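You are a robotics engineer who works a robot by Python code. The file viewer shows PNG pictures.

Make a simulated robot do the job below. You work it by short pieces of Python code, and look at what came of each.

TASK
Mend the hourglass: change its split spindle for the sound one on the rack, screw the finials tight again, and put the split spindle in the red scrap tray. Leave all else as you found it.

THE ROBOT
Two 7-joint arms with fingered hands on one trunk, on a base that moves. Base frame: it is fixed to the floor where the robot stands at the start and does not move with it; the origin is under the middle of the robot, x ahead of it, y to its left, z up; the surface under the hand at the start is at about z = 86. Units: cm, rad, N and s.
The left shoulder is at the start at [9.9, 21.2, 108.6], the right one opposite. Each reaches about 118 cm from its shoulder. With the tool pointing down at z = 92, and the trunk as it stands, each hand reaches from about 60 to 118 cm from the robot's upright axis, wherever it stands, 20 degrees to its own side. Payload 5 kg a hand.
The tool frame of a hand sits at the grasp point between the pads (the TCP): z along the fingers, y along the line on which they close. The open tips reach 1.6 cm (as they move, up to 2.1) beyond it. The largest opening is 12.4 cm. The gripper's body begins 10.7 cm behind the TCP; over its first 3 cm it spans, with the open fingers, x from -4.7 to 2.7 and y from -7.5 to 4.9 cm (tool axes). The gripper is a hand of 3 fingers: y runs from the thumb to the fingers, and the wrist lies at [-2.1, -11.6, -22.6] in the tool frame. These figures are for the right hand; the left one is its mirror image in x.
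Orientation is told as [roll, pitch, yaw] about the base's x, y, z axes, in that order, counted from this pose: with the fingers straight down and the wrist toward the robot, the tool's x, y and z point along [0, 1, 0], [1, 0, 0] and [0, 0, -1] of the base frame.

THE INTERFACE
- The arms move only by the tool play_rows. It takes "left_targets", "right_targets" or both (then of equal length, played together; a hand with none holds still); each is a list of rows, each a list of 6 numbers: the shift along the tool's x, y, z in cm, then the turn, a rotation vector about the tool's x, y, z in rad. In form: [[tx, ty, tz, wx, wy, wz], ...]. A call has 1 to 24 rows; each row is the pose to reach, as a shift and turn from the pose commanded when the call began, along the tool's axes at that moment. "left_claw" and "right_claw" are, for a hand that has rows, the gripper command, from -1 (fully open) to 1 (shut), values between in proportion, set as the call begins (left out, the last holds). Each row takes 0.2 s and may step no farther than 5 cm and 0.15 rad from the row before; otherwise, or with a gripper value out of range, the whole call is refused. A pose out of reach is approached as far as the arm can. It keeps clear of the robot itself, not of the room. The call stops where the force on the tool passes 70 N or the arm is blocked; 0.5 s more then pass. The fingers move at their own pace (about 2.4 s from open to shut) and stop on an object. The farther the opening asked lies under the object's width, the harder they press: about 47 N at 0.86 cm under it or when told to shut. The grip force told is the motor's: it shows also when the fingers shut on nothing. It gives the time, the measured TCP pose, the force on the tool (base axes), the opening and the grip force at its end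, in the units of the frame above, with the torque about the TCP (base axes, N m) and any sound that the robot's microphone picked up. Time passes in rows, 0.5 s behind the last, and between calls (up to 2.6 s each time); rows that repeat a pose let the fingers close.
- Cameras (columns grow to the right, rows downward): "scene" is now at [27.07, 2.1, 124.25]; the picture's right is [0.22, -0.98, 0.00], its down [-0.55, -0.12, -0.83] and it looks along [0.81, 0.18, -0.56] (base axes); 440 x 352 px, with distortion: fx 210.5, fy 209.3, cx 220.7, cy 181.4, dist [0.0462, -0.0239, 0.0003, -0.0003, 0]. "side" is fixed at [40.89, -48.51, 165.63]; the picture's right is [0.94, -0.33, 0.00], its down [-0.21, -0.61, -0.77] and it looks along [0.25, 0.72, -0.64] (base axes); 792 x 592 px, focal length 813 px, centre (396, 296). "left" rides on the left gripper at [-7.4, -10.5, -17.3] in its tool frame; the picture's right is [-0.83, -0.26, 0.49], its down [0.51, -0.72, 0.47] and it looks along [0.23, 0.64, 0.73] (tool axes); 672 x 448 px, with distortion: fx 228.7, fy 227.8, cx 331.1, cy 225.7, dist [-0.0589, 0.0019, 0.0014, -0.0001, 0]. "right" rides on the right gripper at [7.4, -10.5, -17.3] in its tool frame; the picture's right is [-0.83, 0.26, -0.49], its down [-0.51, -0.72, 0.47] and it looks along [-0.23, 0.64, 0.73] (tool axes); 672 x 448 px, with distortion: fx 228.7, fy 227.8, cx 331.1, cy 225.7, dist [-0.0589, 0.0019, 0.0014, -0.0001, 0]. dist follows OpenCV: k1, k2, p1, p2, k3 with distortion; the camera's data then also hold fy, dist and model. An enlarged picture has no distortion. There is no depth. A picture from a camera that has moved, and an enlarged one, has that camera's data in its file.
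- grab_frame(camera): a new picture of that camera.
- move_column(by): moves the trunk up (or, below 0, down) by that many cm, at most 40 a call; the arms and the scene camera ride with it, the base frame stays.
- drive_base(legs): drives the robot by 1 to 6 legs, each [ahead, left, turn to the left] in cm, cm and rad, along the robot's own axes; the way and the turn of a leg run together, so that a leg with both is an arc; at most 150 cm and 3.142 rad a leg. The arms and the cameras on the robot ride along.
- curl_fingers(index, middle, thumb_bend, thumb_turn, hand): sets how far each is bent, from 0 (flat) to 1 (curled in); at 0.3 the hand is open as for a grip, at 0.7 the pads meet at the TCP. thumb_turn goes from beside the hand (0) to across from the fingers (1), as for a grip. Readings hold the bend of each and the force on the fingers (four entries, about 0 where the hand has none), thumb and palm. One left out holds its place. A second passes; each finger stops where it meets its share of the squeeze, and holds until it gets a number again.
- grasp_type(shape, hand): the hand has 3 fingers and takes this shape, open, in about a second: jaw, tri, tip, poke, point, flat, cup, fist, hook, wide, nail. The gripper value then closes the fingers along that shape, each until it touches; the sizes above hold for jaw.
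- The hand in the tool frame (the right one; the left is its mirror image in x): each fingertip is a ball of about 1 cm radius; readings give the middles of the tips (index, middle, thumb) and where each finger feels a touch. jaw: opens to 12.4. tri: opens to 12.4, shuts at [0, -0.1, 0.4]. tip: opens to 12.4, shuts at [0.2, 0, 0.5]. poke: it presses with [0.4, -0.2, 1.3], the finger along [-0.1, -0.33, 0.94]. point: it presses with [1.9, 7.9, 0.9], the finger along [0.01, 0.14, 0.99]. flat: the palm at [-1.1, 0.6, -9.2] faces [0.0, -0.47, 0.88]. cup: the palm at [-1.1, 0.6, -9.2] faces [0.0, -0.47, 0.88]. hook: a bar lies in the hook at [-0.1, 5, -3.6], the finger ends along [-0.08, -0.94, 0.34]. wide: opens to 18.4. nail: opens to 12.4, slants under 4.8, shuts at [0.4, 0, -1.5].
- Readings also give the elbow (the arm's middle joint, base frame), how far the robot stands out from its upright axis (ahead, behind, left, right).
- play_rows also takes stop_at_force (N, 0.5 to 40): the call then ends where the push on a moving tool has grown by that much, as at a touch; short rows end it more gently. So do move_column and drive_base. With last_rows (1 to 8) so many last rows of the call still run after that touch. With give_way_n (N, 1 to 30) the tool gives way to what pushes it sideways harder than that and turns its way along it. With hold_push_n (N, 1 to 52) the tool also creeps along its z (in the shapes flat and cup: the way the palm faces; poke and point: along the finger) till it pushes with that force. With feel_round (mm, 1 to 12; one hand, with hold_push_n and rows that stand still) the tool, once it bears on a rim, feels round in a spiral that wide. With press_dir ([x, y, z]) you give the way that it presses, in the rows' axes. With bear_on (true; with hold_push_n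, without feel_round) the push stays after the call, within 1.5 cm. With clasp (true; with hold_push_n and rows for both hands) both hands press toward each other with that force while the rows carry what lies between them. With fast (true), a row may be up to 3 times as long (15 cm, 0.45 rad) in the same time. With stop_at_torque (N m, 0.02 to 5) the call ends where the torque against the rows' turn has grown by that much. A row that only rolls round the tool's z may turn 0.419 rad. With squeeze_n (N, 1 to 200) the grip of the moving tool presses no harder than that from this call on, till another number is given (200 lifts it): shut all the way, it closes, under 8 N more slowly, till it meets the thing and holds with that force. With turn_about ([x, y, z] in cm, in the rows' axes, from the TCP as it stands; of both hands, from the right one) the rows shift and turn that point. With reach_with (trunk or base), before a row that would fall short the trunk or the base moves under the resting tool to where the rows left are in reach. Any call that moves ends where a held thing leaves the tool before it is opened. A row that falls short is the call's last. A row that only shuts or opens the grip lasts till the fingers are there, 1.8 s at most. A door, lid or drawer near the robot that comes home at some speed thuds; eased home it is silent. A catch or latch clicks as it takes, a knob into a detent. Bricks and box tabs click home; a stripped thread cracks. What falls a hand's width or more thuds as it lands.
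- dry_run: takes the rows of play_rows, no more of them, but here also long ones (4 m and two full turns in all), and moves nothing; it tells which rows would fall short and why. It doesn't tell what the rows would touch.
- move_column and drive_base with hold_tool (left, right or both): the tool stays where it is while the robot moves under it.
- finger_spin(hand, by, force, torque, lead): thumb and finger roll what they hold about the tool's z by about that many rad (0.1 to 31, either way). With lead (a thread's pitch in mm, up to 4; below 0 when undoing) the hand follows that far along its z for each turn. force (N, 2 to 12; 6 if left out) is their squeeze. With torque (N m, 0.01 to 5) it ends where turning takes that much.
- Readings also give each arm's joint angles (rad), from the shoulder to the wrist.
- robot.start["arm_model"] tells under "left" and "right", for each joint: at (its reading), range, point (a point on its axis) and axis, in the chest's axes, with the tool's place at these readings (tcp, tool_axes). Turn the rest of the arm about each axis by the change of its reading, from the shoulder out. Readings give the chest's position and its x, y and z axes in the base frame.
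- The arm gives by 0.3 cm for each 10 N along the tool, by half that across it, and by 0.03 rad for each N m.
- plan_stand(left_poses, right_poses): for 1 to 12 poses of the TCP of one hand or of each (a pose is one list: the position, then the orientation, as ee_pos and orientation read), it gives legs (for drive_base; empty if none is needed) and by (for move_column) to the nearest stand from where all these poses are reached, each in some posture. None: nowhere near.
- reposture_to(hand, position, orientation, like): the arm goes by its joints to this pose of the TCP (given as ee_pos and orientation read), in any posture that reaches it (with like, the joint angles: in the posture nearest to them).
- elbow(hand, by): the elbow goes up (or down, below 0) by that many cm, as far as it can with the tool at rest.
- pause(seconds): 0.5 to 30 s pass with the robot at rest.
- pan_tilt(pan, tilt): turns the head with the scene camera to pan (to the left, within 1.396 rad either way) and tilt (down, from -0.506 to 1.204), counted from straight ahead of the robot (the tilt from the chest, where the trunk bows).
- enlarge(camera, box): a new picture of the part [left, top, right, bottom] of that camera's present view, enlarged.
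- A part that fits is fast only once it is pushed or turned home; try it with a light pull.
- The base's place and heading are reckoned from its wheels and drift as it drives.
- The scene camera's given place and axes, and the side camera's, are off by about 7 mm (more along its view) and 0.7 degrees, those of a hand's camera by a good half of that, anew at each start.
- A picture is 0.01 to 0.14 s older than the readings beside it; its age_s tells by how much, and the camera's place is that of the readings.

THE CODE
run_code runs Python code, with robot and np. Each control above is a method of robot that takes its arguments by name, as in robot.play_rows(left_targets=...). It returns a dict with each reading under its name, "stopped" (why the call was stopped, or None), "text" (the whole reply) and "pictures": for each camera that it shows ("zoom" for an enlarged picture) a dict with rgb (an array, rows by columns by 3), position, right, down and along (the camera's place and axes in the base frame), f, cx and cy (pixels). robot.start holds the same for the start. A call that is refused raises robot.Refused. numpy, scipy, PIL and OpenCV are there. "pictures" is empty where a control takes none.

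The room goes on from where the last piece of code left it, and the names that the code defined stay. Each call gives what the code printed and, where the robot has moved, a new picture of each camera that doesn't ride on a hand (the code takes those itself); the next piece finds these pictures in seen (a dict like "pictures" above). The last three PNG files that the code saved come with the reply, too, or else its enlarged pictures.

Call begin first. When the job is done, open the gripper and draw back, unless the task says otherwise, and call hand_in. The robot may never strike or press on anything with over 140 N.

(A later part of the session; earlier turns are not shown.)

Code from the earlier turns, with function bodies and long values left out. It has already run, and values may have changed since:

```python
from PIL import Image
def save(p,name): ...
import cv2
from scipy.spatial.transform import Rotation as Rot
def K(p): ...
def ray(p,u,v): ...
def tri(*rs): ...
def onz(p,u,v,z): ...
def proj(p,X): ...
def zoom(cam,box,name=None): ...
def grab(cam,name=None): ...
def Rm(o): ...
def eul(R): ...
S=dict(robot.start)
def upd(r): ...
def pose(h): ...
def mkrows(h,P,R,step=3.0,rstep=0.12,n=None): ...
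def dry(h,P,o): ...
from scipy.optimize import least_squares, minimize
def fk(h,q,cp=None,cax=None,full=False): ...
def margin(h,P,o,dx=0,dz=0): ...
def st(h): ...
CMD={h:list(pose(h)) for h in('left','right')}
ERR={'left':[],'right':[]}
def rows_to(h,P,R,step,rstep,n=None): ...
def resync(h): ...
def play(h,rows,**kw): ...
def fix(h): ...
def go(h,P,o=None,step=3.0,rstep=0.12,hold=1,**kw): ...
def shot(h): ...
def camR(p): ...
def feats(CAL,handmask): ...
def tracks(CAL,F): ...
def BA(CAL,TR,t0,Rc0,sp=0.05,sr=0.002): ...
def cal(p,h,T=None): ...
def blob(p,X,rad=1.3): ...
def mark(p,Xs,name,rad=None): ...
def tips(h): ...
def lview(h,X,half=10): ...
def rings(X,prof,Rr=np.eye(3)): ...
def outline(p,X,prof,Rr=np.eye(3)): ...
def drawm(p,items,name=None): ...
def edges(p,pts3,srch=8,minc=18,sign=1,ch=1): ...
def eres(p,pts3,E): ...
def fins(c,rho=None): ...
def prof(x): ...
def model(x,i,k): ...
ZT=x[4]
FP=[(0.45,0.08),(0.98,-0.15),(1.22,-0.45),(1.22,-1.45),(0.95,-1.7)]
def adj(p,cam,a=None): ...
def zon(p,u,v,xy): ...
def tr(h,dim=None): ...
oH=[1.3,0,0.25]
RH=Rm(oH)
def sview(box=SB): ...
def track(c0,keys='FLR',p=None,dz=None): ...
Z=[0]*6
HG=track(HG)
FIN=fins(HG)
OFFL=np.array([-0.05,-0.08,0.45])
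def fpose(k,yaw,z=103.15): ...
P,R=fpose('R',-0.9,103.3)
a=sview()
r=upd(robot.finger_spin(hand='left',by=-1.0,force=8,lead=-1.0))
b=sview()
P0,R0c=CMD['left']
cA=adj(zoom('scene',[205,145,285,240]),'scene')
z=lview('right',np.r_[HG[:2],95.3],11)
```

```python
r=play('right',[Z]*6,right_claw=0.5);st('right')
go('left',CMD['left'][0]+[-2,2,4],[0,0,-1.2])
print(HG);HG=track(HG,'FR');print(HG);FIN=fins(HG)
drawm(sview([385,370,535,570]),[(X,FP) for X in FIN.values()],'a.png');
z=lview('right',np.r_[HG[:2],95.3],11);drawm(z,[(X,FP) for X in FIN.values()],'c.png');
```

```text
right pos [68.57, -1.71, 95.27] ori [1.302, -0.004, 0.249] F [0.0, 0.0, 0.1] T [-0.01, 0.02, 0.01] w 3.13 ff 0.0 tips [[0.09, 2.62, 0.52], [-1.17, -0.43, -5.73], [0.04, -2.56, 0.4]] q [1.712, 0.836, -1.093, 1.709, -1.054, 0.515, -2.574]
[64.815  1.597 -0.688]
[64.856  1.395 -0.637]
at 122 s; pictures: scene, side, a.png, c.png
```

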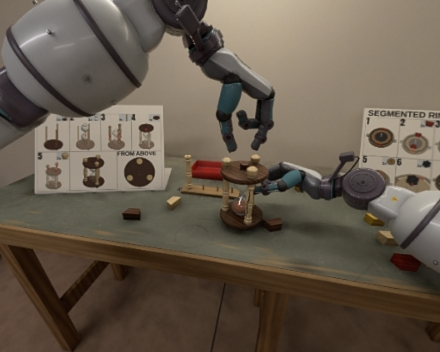

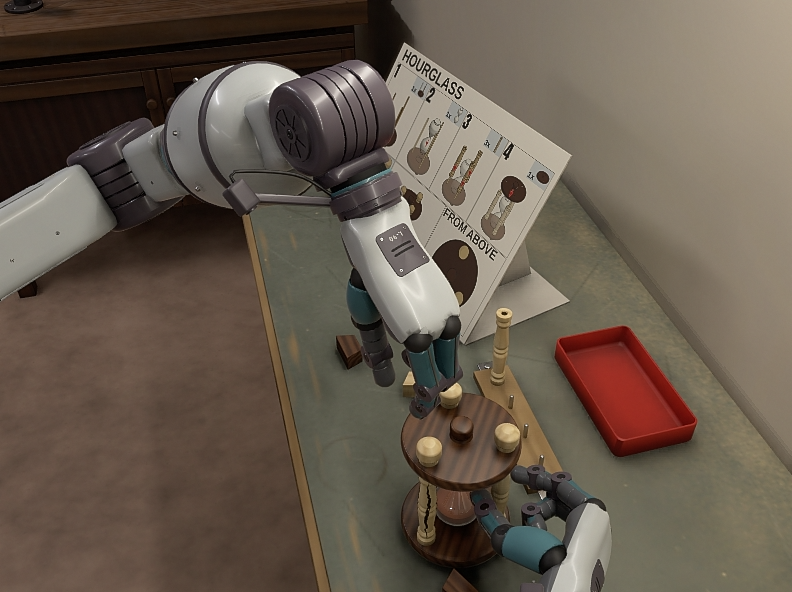

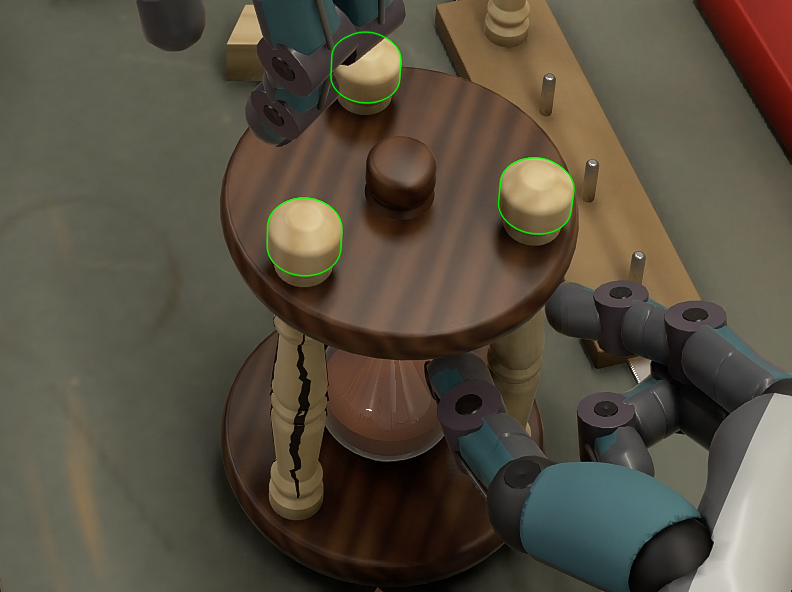

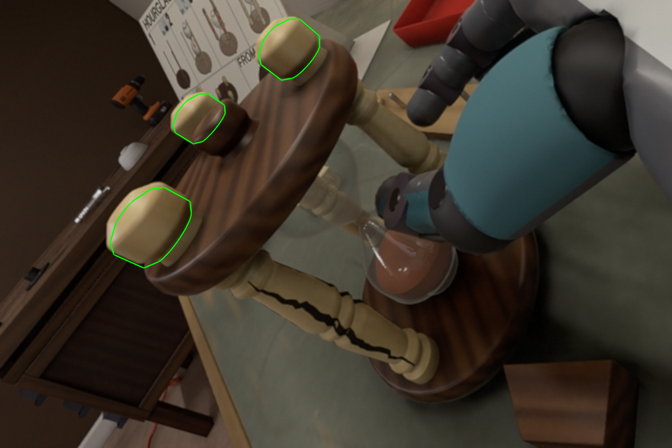

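```python
PF=np.r_[FIN['F'][:2],95.2]-RH@np.array([0.1,-0.18,0.42])
go('right',PF,oH,step=0.3)
r=play('right',[Z]*5,right_claw=1.0,squeeze_n=5)
r=play('right',[Z]*3,right_claw=1.0,squeeze_n=15)
go('right',PF-[0,0,0.08],hold=3);st('right');print(r.get('right_touch'))
HG=track(HG,'FR');FIN=fins(HG);print(HG)
def fit3(X0,views,prof=None):
    prof=prof or FP;X=np.array(X0,float)
    for sr in [16,9,5,4]:
        E=[edges(p,rings(X,prof),sr,12) for p in views]
        X=least_squares(lambda X:np.concatenate([eres(p,rings(X,prof),e) for p,e in zip(views,E)]),X,loss='soft_l1',f_scale=1).x
    return X
def mz(k,dz=0):
    X=FIN[k]+[0,0,dz];a=sview();b=lview('right',X-[0,0,1],4.5);return fit3(X,[a,b]),a,b
X0,a0,b0=mz('R');print(X0,FIN['R'],mz('F')[0])
OFFL=np.array([-0.1,-0.08,0.45])
def lat(k,yaw,z,**kw):
    P,R=fpose(k,yaw,z);return go('left',P,R,**kw)
def roll_to(k,yaw,z,hold=1,rs=0.25,**kw):
    P,R=fpose(k,yaw,z);p0,Ra=CMD['left']
    w=Rot.from_matrix(Ra.T@R).as_rotvec();d=Ra.T@(P-p0)
    n=int(np.ceil(max(abs(w[2])/0.145,1e-3)))
    rows=[np.r_[d,w]*(i+1)/n for i in range(n)]
    return play('left',rows+[rows[-1]]*hold,**kw)
def grip(sq=8):
    play('left',[Z]*3,left_claw=1.0,squeeze_n=4);return play('left',[Z]*2,left_claw=1.0,squeeze_n=sq)
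def ungrip(c=0.48): return play('left',[Z]*3,left_claw=c)
zf=103.3
lat('R',-1.2,zf+3,left_claw=0.42);lat('R',-1.85,zf+3,hold=2);print(ERR['left'][-1]);lat('R',-1.85,zf,step=0.6,hold=2);st('left')
r=grip();st('left');print(r.get('left_touch'))
r=roll_to('R',-0.55,zf+0.02);st('left');st('right');print(ERR['left'][-1])
ungrip();st('left')
X1,a1,b1=mz('R');print(X1,mz('F')[0])
Image.fromarray(np.hstack([b0['rgb'],b1['rgb']])).save('a.png');Image.fromarray(np.hstack([a0['rgb'],a1['rgb']])).save('b.png')
```

```text
right pos [68.74, -1.67, 95.18] ori [1.302, -0.002, 0.249] F [0.2, -1.2, 0.5] T [-0.03, 0.02, 0.06] w 1.5 ff 15.2 tips [[0.37, 1.37, 0.51], [-1.13, -0.2, -7.05], [-0.03, -1.86, 0.23]] q [1.721, 0.836, -1.091, 1.705, -1.054, 0.52, -2.569]
[[0.31, 0.77, 0.39], None, [-0.02, -1.11, 0.38]]
[64.929  1.391 -0.635]
[ 60.68   -0.501 103.97 ] [ 60.688  -0.463 103.932] [ 68.56   -1.506 104.12 ]
[-0.162 -0.043  0.08   0.002 -0.004  0.002]
left pos [60.8, -0.62, 103.84] ori [0.001, 0.005, -1.847] F [0.3, -0.4, 0.7] T [0.01, 0.01, 0.02] w 3.59 ff 0.0 tips [[-0.17, 2.79, 0.58], [1.3, -0.5, -5.68], [0.0, -2.89, 0.44]] q [2.112, 0.485, -1.044, 1.529, 1.927, -1.59, -0.737]
left pos [60.8, -0.62, 103.83] ori [0.001, 0.005, -1.847] F [0.2, -0.4, -0.3] T [0.03, -0.01, 0.03] w 2.08 ff 7.7 tips [[-0.13, 1.77, 0.52], [1.21, -0.32, -6.88], [0.01, -2.15, 0.29]] q [2.112, 0.485, -1.044, 1.529, 1.927, -1.59, -0.737]
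[[-0.26, 0.97, 0.44], None, [-0.08, -1.37, 0.29]]
left pos [60.75, -0.38, 103.73] ori [-0.001, -0.003, -0.541] F [1.2, 1.0, 0.0] T [0.0, 0.01, 0.0] w 2.08 ff 7.6 tips [[-0.13, 1.77, 0.52], [1.21, -0.31, -7.05], [0.06, -2.27, 0.31]] q [2.248, 0.628, -1.223, 1.918, 1.293, -1.431, 0.735]
right pos [68.8, -1.72, 95.06] ori [1.302, -0.002, 0.249] F [-1.0, 0.2, 0.9] T [-0.01, 0.05, 0.05] w 1.44 ff 14.8 tips [[0.33, 1.54, 0.51], [-1.13, -0.2, -7.05], [0.01, -1.82, 0.32]] q [1.723, 0.836, -1.091, 1.707, -1.056, 0.52, -2.567]
[-0.059  0.039 -0.04  -0.002 -0.002  0.009]
left pos [60.73, -0.38, 103.73] ori [0.002, 0.0, -0.541] F [0.0, -0.4, -0.5] T [0.03, -0.02, 0.03] w 3.13 ff 0.2 tips [[-0.2, 2.48, 0.49], [1.33, -0.5, -5.74], [-0.05, -2.77, 0.49]] q [2.25, 0.627, -1.223, 1.918, 1.293, -1.433, 0.735]
[ 60.841  -0.687 104.103] [ 68.579  -1.473 104.134]
at 137 s; pictures: scene, side, a.png, b.png
```

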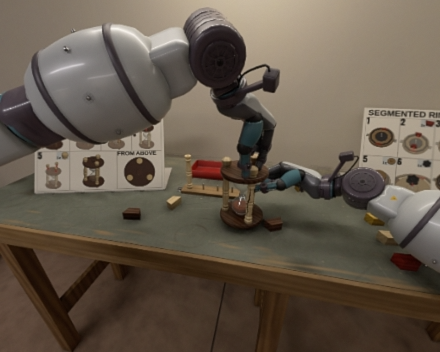

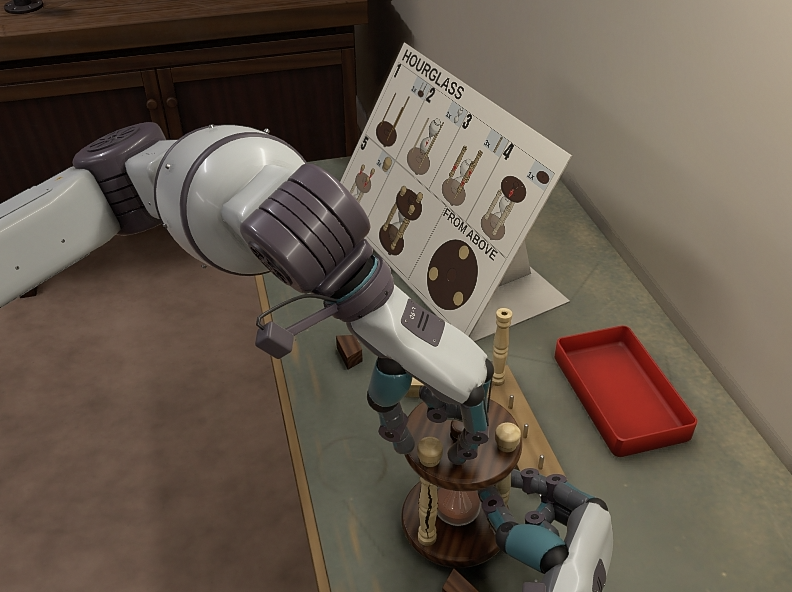

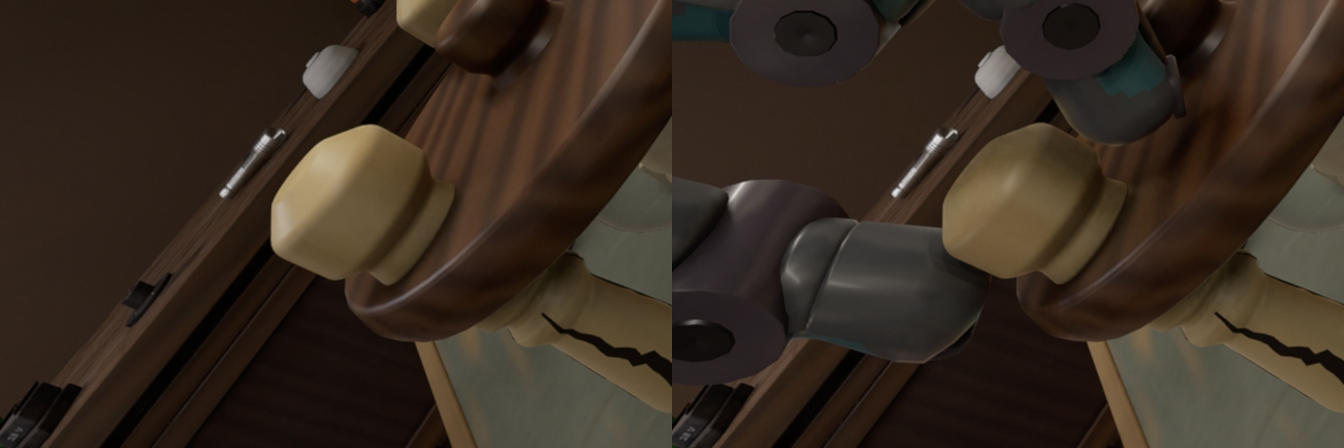

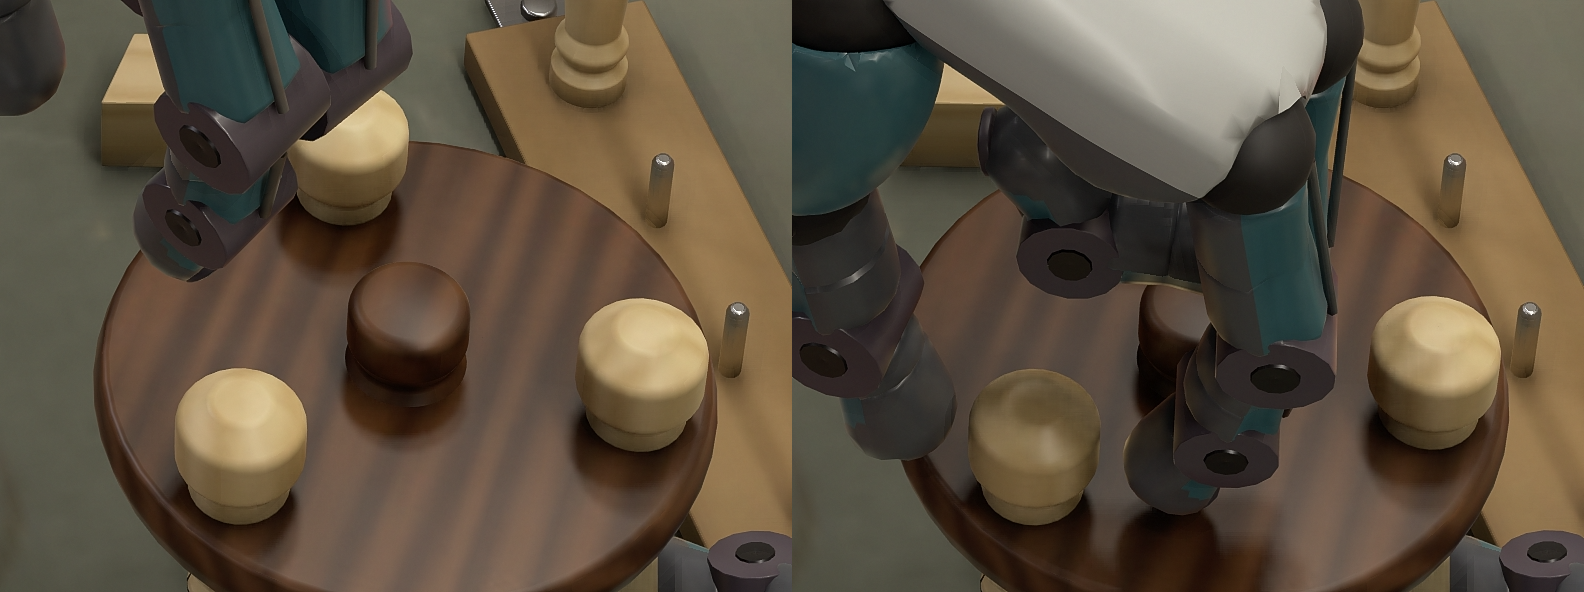

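```python
def stroke(k,y0,y1,z0,z1,sq=6,verbose=True):
    roll_to(k,y0,z0);grip(sq);r=roll_to(k,y1,z1)
    if verbose: print(k,round(z1,2),'F',r['left_wrist_force'],'T',r['left_ft_torque'],'w',r['left_gripper_width'],'RF',r['right_wrist_force'],r['stopped'])
    ungrip();return r
def rv(k,half=3.0): return lview('right',FIN[k]-[0,0,1.4],half)
b1=rv('R')
for i in range(5):
    stroke('R',-1.85,-0.55,zf+0.02,zf+0.04);zf+=0.02
b2=rv('R')
Image.fromarray(np.hstack([b1['rgb'],b2['rgb']])).save('a.png');print(b1['f'],np.linalg.norm(b1['position']-FIN['R']))
```

```text
R 103.34 F [0.0, 0.2, 0.1] T [0.0, -0.01, -0.04] w 1.83 RF [0.1, -0.7, 1.5] None
R 103.36 F [-0.9, 0.6, 0.1] T [0.0, 0.01, -0.02] w 2.35 RF [0.2, -0.1, 0.2] None
R 103.38 F [0.8, 0.4, 0.3] T [-0.02, 0.03, -0.03] w 1.87 RF [-1.1, 0.3, 1.4] None
R 103.4 F [2.6, -0.9, 0.4] T [0.03, 0.01, -0.05] w 1.57 RF [-0.6, 0.3, 0.7] None
R 103.42 F [1.3, 0.7, 0.7] T [0.0, 0.02, -0.03] w 2.2 RF [-1.5, 0.5, -0.3] None
1226.8 17.91638083187141
at 182 s; pictures: scene, side, a.png
```

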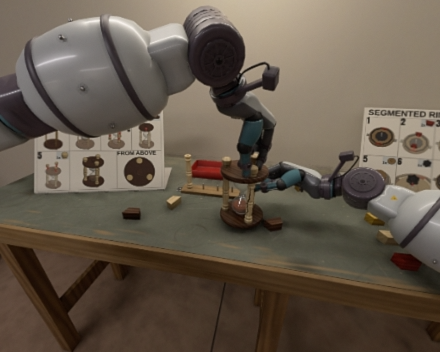

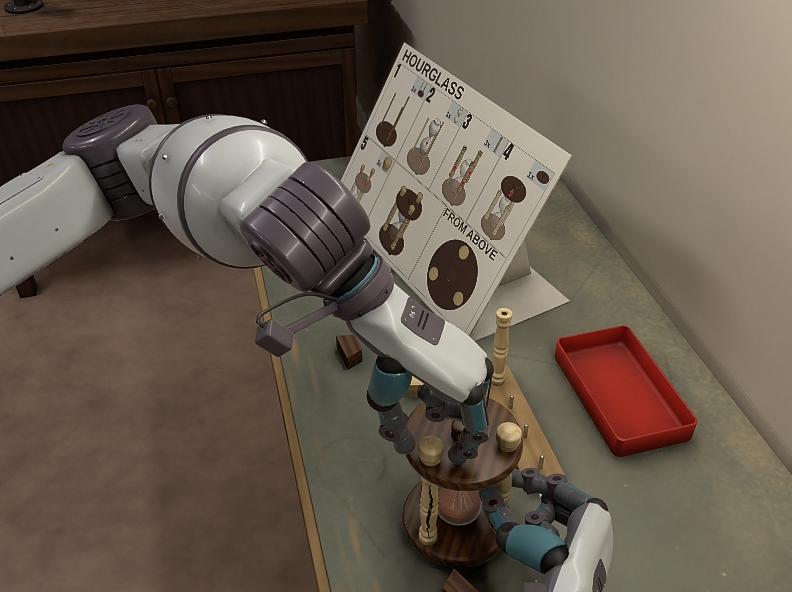

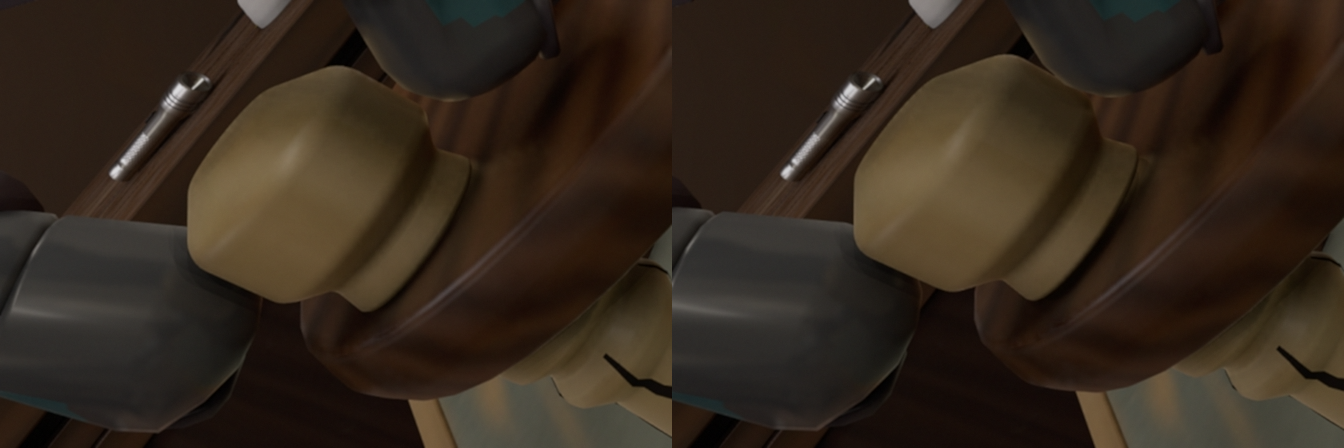

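```python
ims=[b2['rgb']]
zf+=0.03
for i in range(9):
    stroke('R',-1.85,-0.55,zf,zf+0.026);zf+=0.026
    if i%3==2: ims.append(rv('R')['rgb'])
Image.fromarray(np.vstack([np.hstack(ims[:2]),np.hstack(ims[2:])])).save('a.png');st('right')
```

```text
R 103.46 F [0.8, -0.4, -0.1] T [-0.02, -0.01, -0.01] w 2.03 RF [-1.8, -0.3, 0.3] None
R 103.48 F [3.2, 0.3, 0.9] T [0.0, 0.02, -0.02] w 1.63 RF [-1.8, -0.8, 0.7] None
R 103.51 F [-0.9, -1.3, 0.4] T [-0.01, 0.04, 0.01] w 1.77 RF [0.4, 0.2, -1.0] None
R 103.53 F [-0.3, -1.3, 1.5] T [-0.02, -0.06, -0.06] w 2.08 RF [-0.6, 1.1, -1.1] None
R 103.56 F [0.2, 0.1, -0.1] T [0.01, -0.01, 0.0] w 1.74 RF [0.0, 0.5, 0.0] None
R 103.59 F [1.6, -1.1, 1.1] T [0.02, -0.02, 0.0] w 1.79 RF [-0.7, -0.4, 1.2] None
R 103.61 F [1.8, -0.9, 0.4] T [-0.04, -0.01, -0.04] w 2.19 RF [-1.1, 0.5, -0.5] None
R 103.64 F [0.9, 0.3, -0.2] T [0.01, -0.02, -0.04] w 1.75 RF [-0.5, -0.2, 0.6] None
R 103.66 F [2.7, -0.1, 3.3] T [0.0, 0.0, -0.01] w 1.6 RF [-0.7, 0.2, 2.3] None
right pos [68.77, -1.7, 95.06] ori [1.302, -0.001, 0.254] F [1.6, -1.1, 1.0] T [0.0, 0.04, 0.06] w 1.49 ff 14.8 tips [[0.32, 1.55, 0.54], [-1.13, -0.2, -7.05], [0.01, -1.83, 0.27]] q [1.705, 0.829, -1.084, 1.693, -1.042, 0.531, -2.594]
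at 263 s; pictures: scene, side, a.png
```

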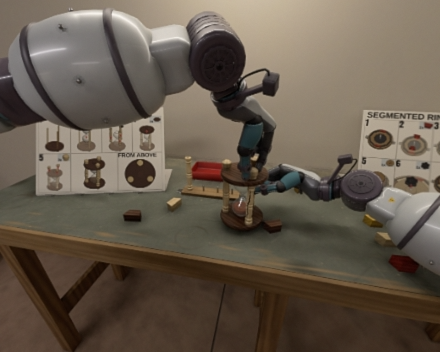

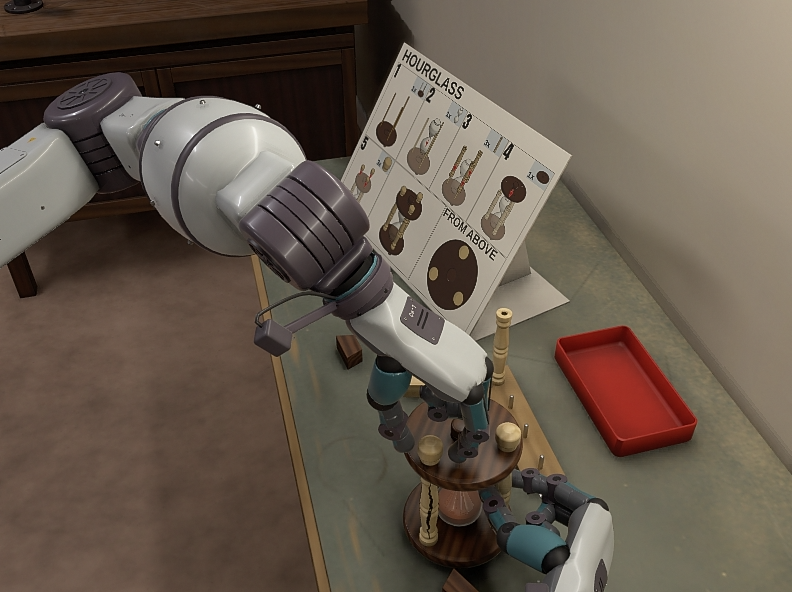

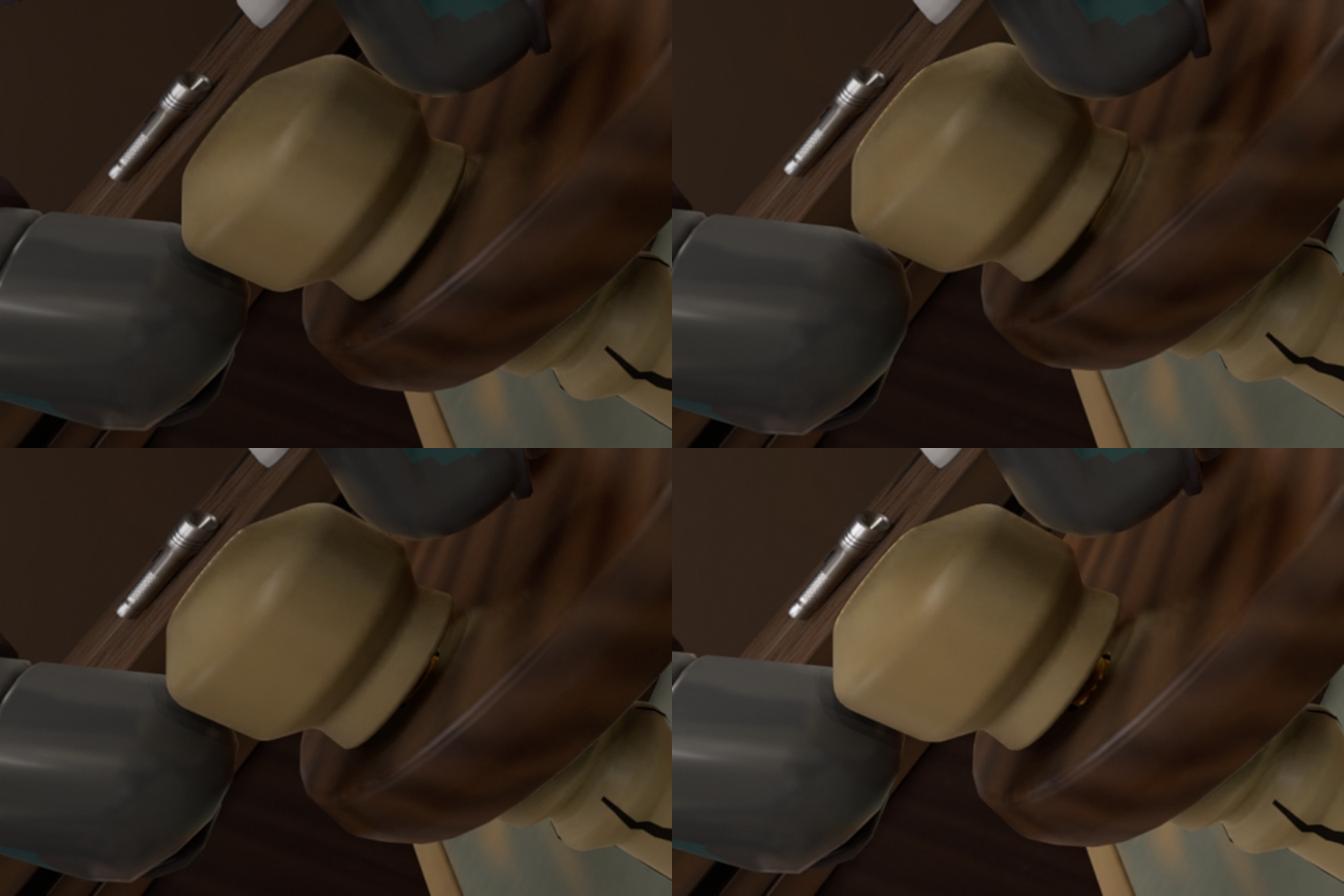

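```python
def shift(a,b,box,m=30):
    x0,y0,x1,y1=box;A=cv2.cvtColor(a['rgb'],cv2.COLOR_RGB2GRAY).astype('f4');B=cv2.cvtColor(b['rgb'],cv2.COLOR_RGB2GRAY).astype('f4')
    Bp=cv2.copyMakeBorder(B,m,m,m,m,cv2.BORDER_REPLICATE)
    r=cv2.matchTemplate(Bp[y0:y1+2*m,x0:x1+2*m],A[y0:y1,x0:x1],cv2.TM_CCOEFF_NORMED);_,mx,_,l=cv2.minMaxLoc(r)
    return np.array(l)-m,round(mx,2)
def lifttest(k,yaw,z,dz=0.2):
    a=rv(k);roll_to(k,yaw,z+dz,hold=2);b=rv(k);f=S['left_wrist_force']
    return a,b,f
roll_to('R',-1.85,zf+0.03);grip(6);zf+=0.06;roll_to('R',-0.55,zf)
a,b,f=lifttest('R',-0.55,zf);print(f,shift(a,b,(380,330,640,420)),shift(a,b,(330,150,455,300)))
Image.fromarray(np.hstack([a['rgb'],b['rgb']])).save('a.png')
```

```text
[1.9, 0.2, -3.0] (array([-1, -1]), 1.0) (array([-1, -1]), 1.0)
at 271 s; pictures: scene, side, a.png
```

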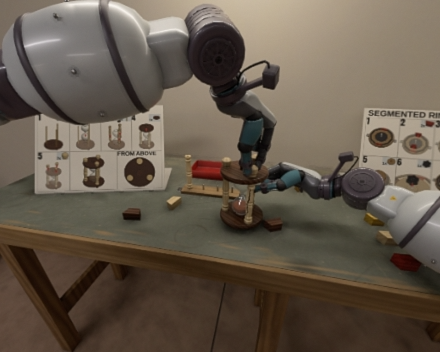

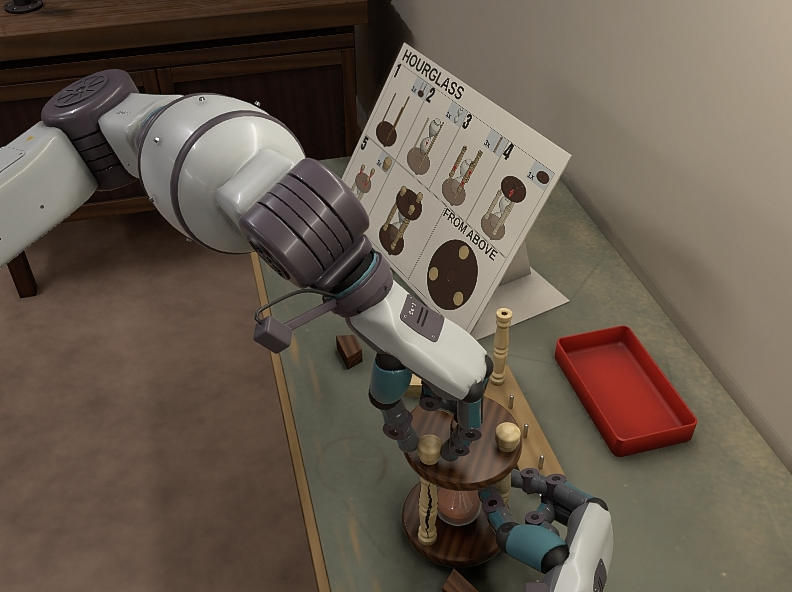

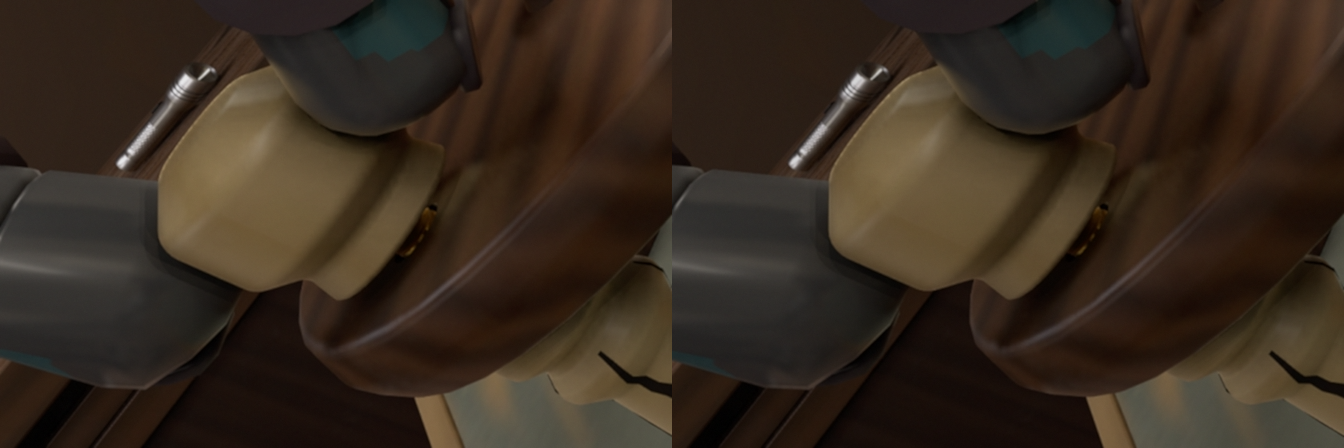

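```python
roll_to('R',-0.55,zf);ungrip()
for i in range(10):
    roll_to('R',-1.85,zf);grip(6);zf+=0.03;roll_to('R',-0.55,zf);f0=S['left_wrist_force']
    a,b,f=lifttest('R',-0.55,zf,0.18);s1,q1=shift(a,b,(380,330,640,420));s2,q2=shift(a,b,(170,190,390,300))
    print(i,round(zf,2),f0,f,s1,s2,q2)
    if np.linalg.norm(s2-s1)>5: print('free');break
    roll_to('R',-0.55,zf);ungrip()
Image.fromarray(np.hstack([a['rgb'],b['rgb']])).save('a.png')
```

```text
0 103.75 [1.2, -1.6, 1.4] [1.0, 0.3, -2.4] [-2 -2] [-1 -3] 1.0
1 103.78 [0.2, -0.7, -0.8] [-0.5, -0.5, -1.6] [-2 -3] [ 0 -5] 1.0
2 103.81 [-1.4, -2.3, 1.1] [0.2, -0.8, -2.1] [-3 -3] [-1 -4] 1.0
3 103.84 [0.4, -1.9, 0.9] [0.9, -1.0, -2.3] [-1 -2] [ 0 -2] 1.0
4 103.87 [0.4, -0.8, -0.2] [0.7, -1.3, -0.2] [-1  0] [-17  -1] 0.97
free
at 322 s; pictures: scene, side, a.png
```

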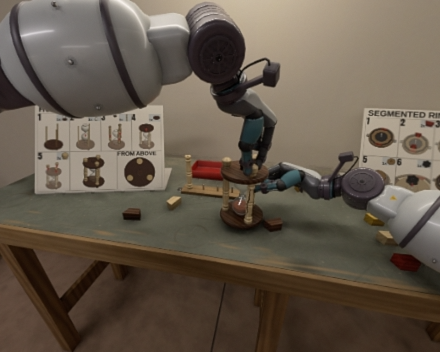

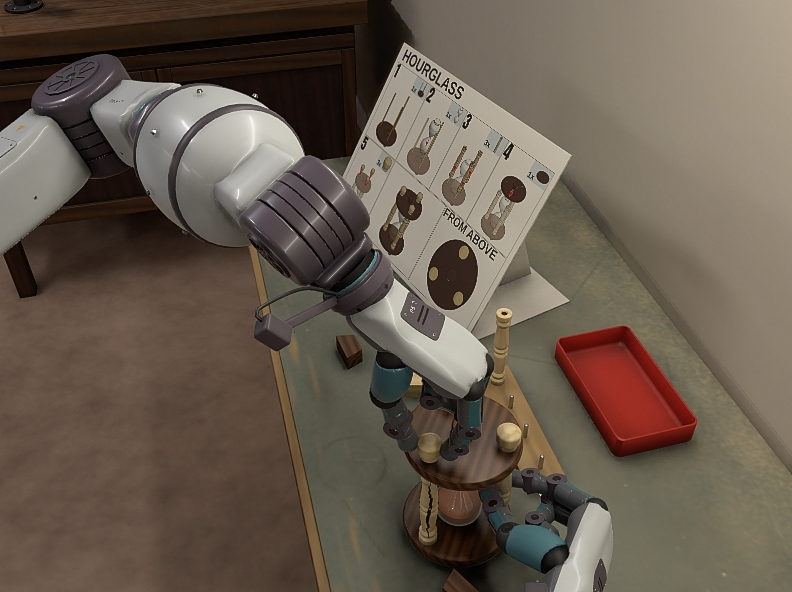

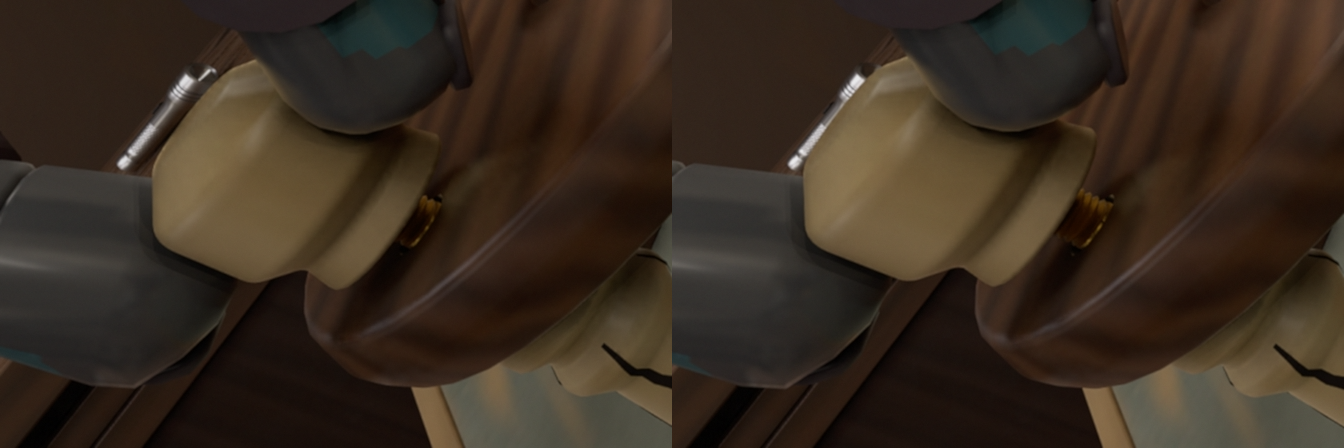

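```python
ZOFF=zf
lat('R',-0.55,zf+1.0,step=0.2);f=S['left_wrist_force'];a=rv('R',3.5)
lat('R',-0.55,zf+3.5,step=0.6);b=rv('R',3.5);print(f)
zl_=lview('left',CMD['left'][0],3)
Image.fromarray(np.hstack([a['rgb'],b['rgb']])).save('a.png')
drawm(zl_,[(CMD['left'][0]+CMD['left'][1]@OFFL+[0,0,ZT-103.3],FP)],'b.png')
sp=adj(robot.start['pictures']['side'],'side')
for n,uv,z_ in [('edge',(283,400),86),('edge',(320,560),86),('edge',(255,260),86),('darkblk',(349,352),87),('lightblk',(421,384),87),('tray1',(556,341),89),('tray2',(629,326),89),('tray3',(697,420),89),('tray4',(617,444),89),('sheet',(466,344),86),('sheet',(332,203),86),('sheetback',(569,300),86),('sheettop',(571,154),109)]:
    print(n,onz(sp,*uv,z_))
```

```text
[0.6, -0.2, 0.1]
edge [50.691 26.819 86.   ]
edge [49.201  2.071 86.   ]
edge [53.279 58.463 86.   ]
darkblk [61.293 31.771 87.   ]
lightblk [68.624 22.68  87.   ]
tray1 [88.326 22.479 89.   ]
tray2 [99.459 21.894 89.   ]
tray3 [98.087  3.847 89.   ]
tray4 [86.731  3.732 89.   ]
sheet [77.784 28.908 86.   ]
sheet [69.517 70.558 86.   ]
sheetback [96.328 32.818 86.   ]
sheettop [ 95.506  37.053 109.   ]
at 325 s; pictures: scene, side, a.png, b.png
```

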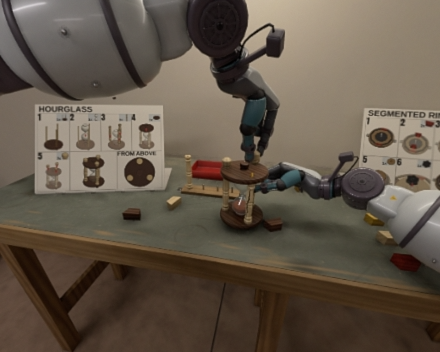

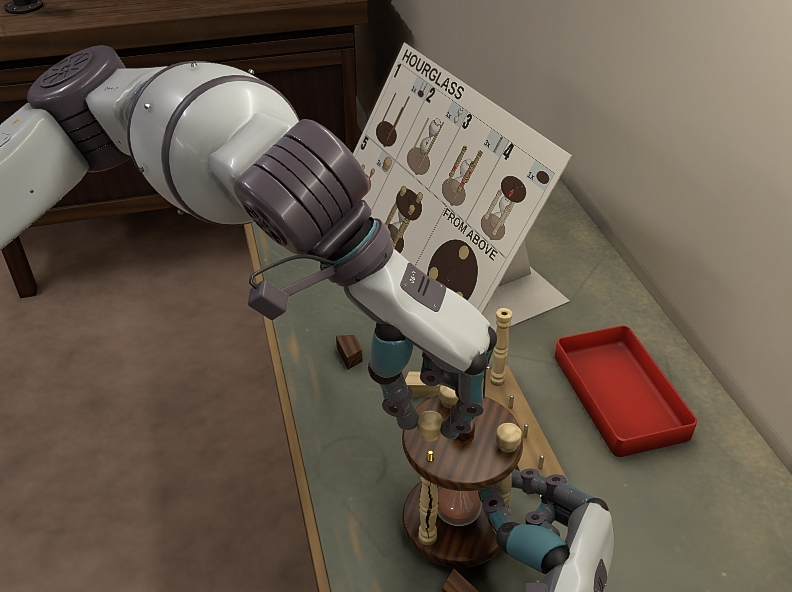

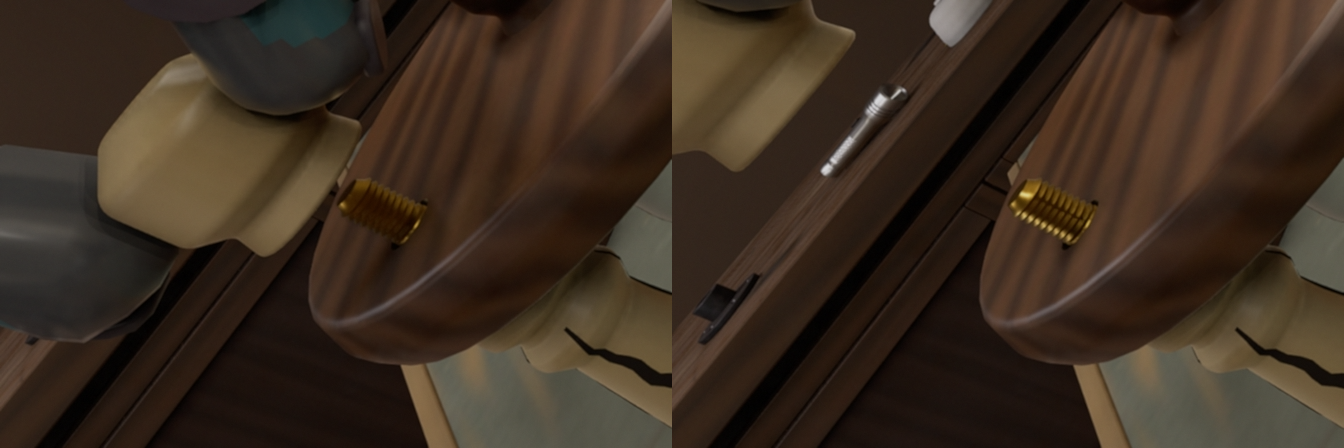

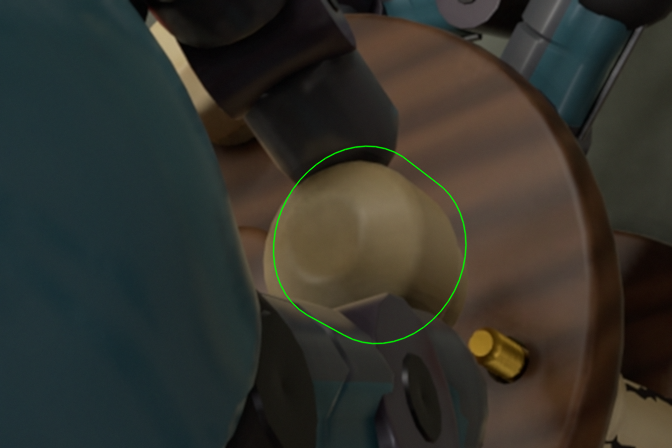

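```python
FIN_R0=FIN['R'].copy()
PARK={'R':np.array([57,17.]),'L':np.array([62,21.5]),'F':np.array([56.5,25.5])}
def at(xy,yaw,z,h='left',off=None,**kw):
    R=Rm([0,0,yaw]);return go(h,np.r_[xy[:2],z]-R@(OFFL if off is None else off),R,**kw)
print(dry('left',np.r_[PARK['R'],88],[0,0,-0.55]),dry('left',np.r_[PARK['F'],88],[0,0,-0.55]))
def mf(h='left',n=4):
    r=play(h,[Z]*n);return np.array(r.get(h+'_mean force',r[h+'_wrist_force']))
def touchdown(h,dmax,step=0.1,thr=1.2,verbose=True):
    f0=mf(h,6);d=0
    while d<dmax-1e-6:
        P=CMD[h][0]-[0,0,step];rows=rows_to(h,P,CMD[h][1],1,1,1);r=play(h,rows*5);d+=step
        f=np.array(r.get(h+'_mean force',r[h+'_wrist_force']))-f0
        if verbose: print(round(CMD[h][0][2],2),f,end=' | ')
        if f[2]>thr or np.linalg.norm(f[:2])>3*thr: print('touch');return True
    print('no touch');return False
at(FIN['R'],-0.55,109)
at(PARK['R'],-0.55,109)
at(PARK['R'],-0.55,88.6,step=2.5,hold=2);st('left')
touchdown('left',1.6,0.15)
zoom('scene',[150,190,210,238],'a.png');zoom('side',[300,380,420,470],'b.png');
```

```text
every row is in reach
left fingertips at the last pose, as now bent (base frame): [[58.4, 16.3, 87.5], [57.3, 18.6, 95.2], [55.0, 18.6, 87.7]] every row is in reach
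left fingertips at the last pose, as now bent (base frame): [[57.9, 24.7, 87.5], [56.8, 27.1, 95.2], [54.5, 27.1, 87.7]]
left pos [56.79, 16.84, 89.06] ori [-0.003, -0.003, -0.544] F [0.2, 0.8, -0.6] T [-0.02, 0.01, 0.01] w 1.66 ff 6.4 tips [[-0.24, 1.65, 0.67], [1.33, -0.35, -7.07], [0.02, -2.12, 0.33]] q [2.307, 1.075, -1.599, 2.143, 1.29, -1.042, 0.613]
88.9 [ 0.38 -0.33  0.2 ] | 88.75 [ 0.33 -0.09  0.22] | 88.6 [ 0.25 -0.48  0.24] | 88.45 [ 0.46 -0.22  0.25] | 88.3 [-0.13 -0.12  1.76] | touch
at 337 s; pictures: scene, side, a.png, b.png
```

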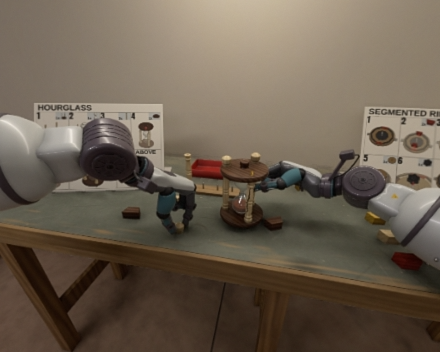

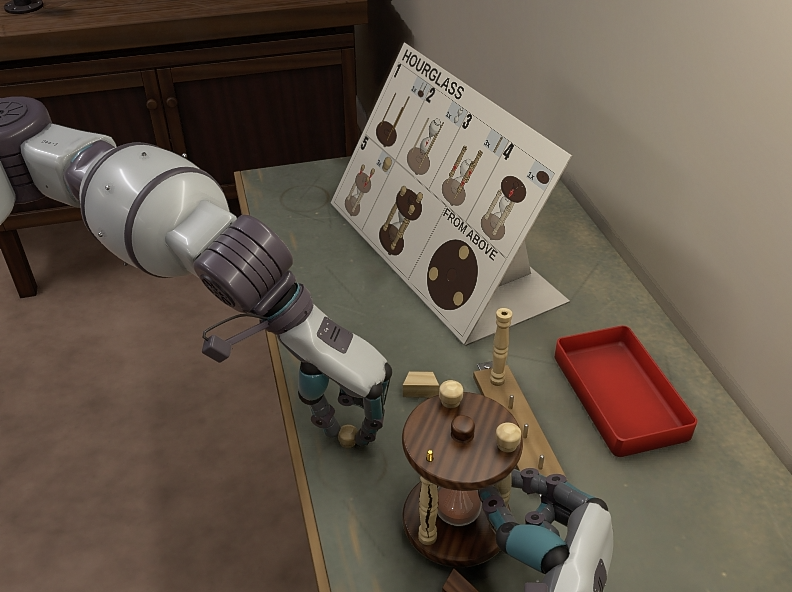

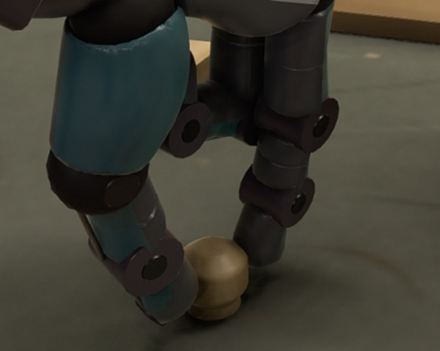

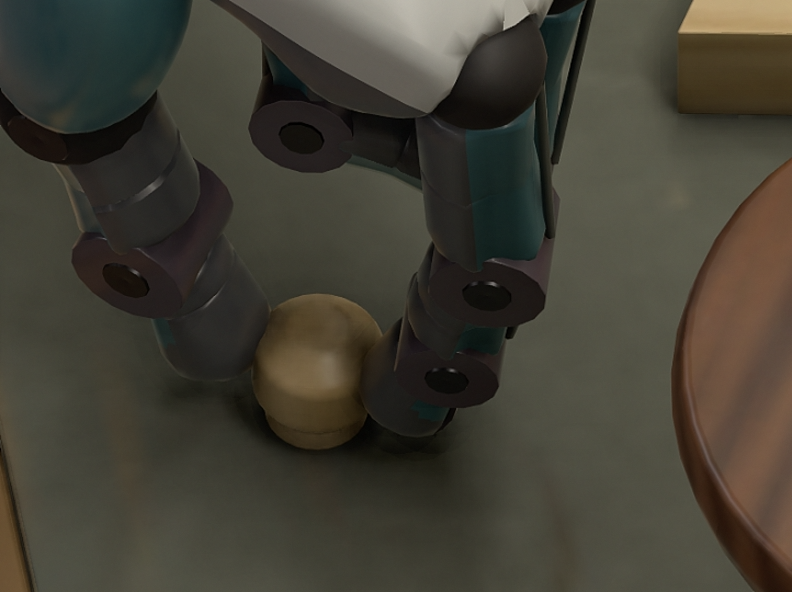

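```python
ZP=CMD['left'][0][2]-0.45+0.04
play('left',[Z]*4,left_claw=0.38)
at(PARK['R'],-0.55,92,step=1);at(PARK['R'],-0.55,110)
HG=track(HG,'FL');FIN=fins(HG);print(HG,FIN)
sv=sview();drawm(sv,[(X,FP) for X in FIN.values()],'b.png')
zf=103.3
lat('L',-0.8,zf+5);lat('L',-0.8,zf+2.5,hold=2)
z=lview('left',FIN['L']-[0,0,0.8],3.5);drawm(z,[(FIN['L'],FP)],'a.png');print(fit3(FIN['L'],[sv,z]))
zoom('side',[300,380,420,470],'c.png');
```

```text
[65.056  1.355 -0.64 ] {'F': array([ 68.769,  -1.407, 103.932]), 'L': array([ 65.591,   5.953, 103.932]), 'R': array([ 60.806,  -0.48 , 103.932])}
[ 65.583   5.929 103.945]
at 345 s; pictures: scene, side, b.png, a.png, c.png
```

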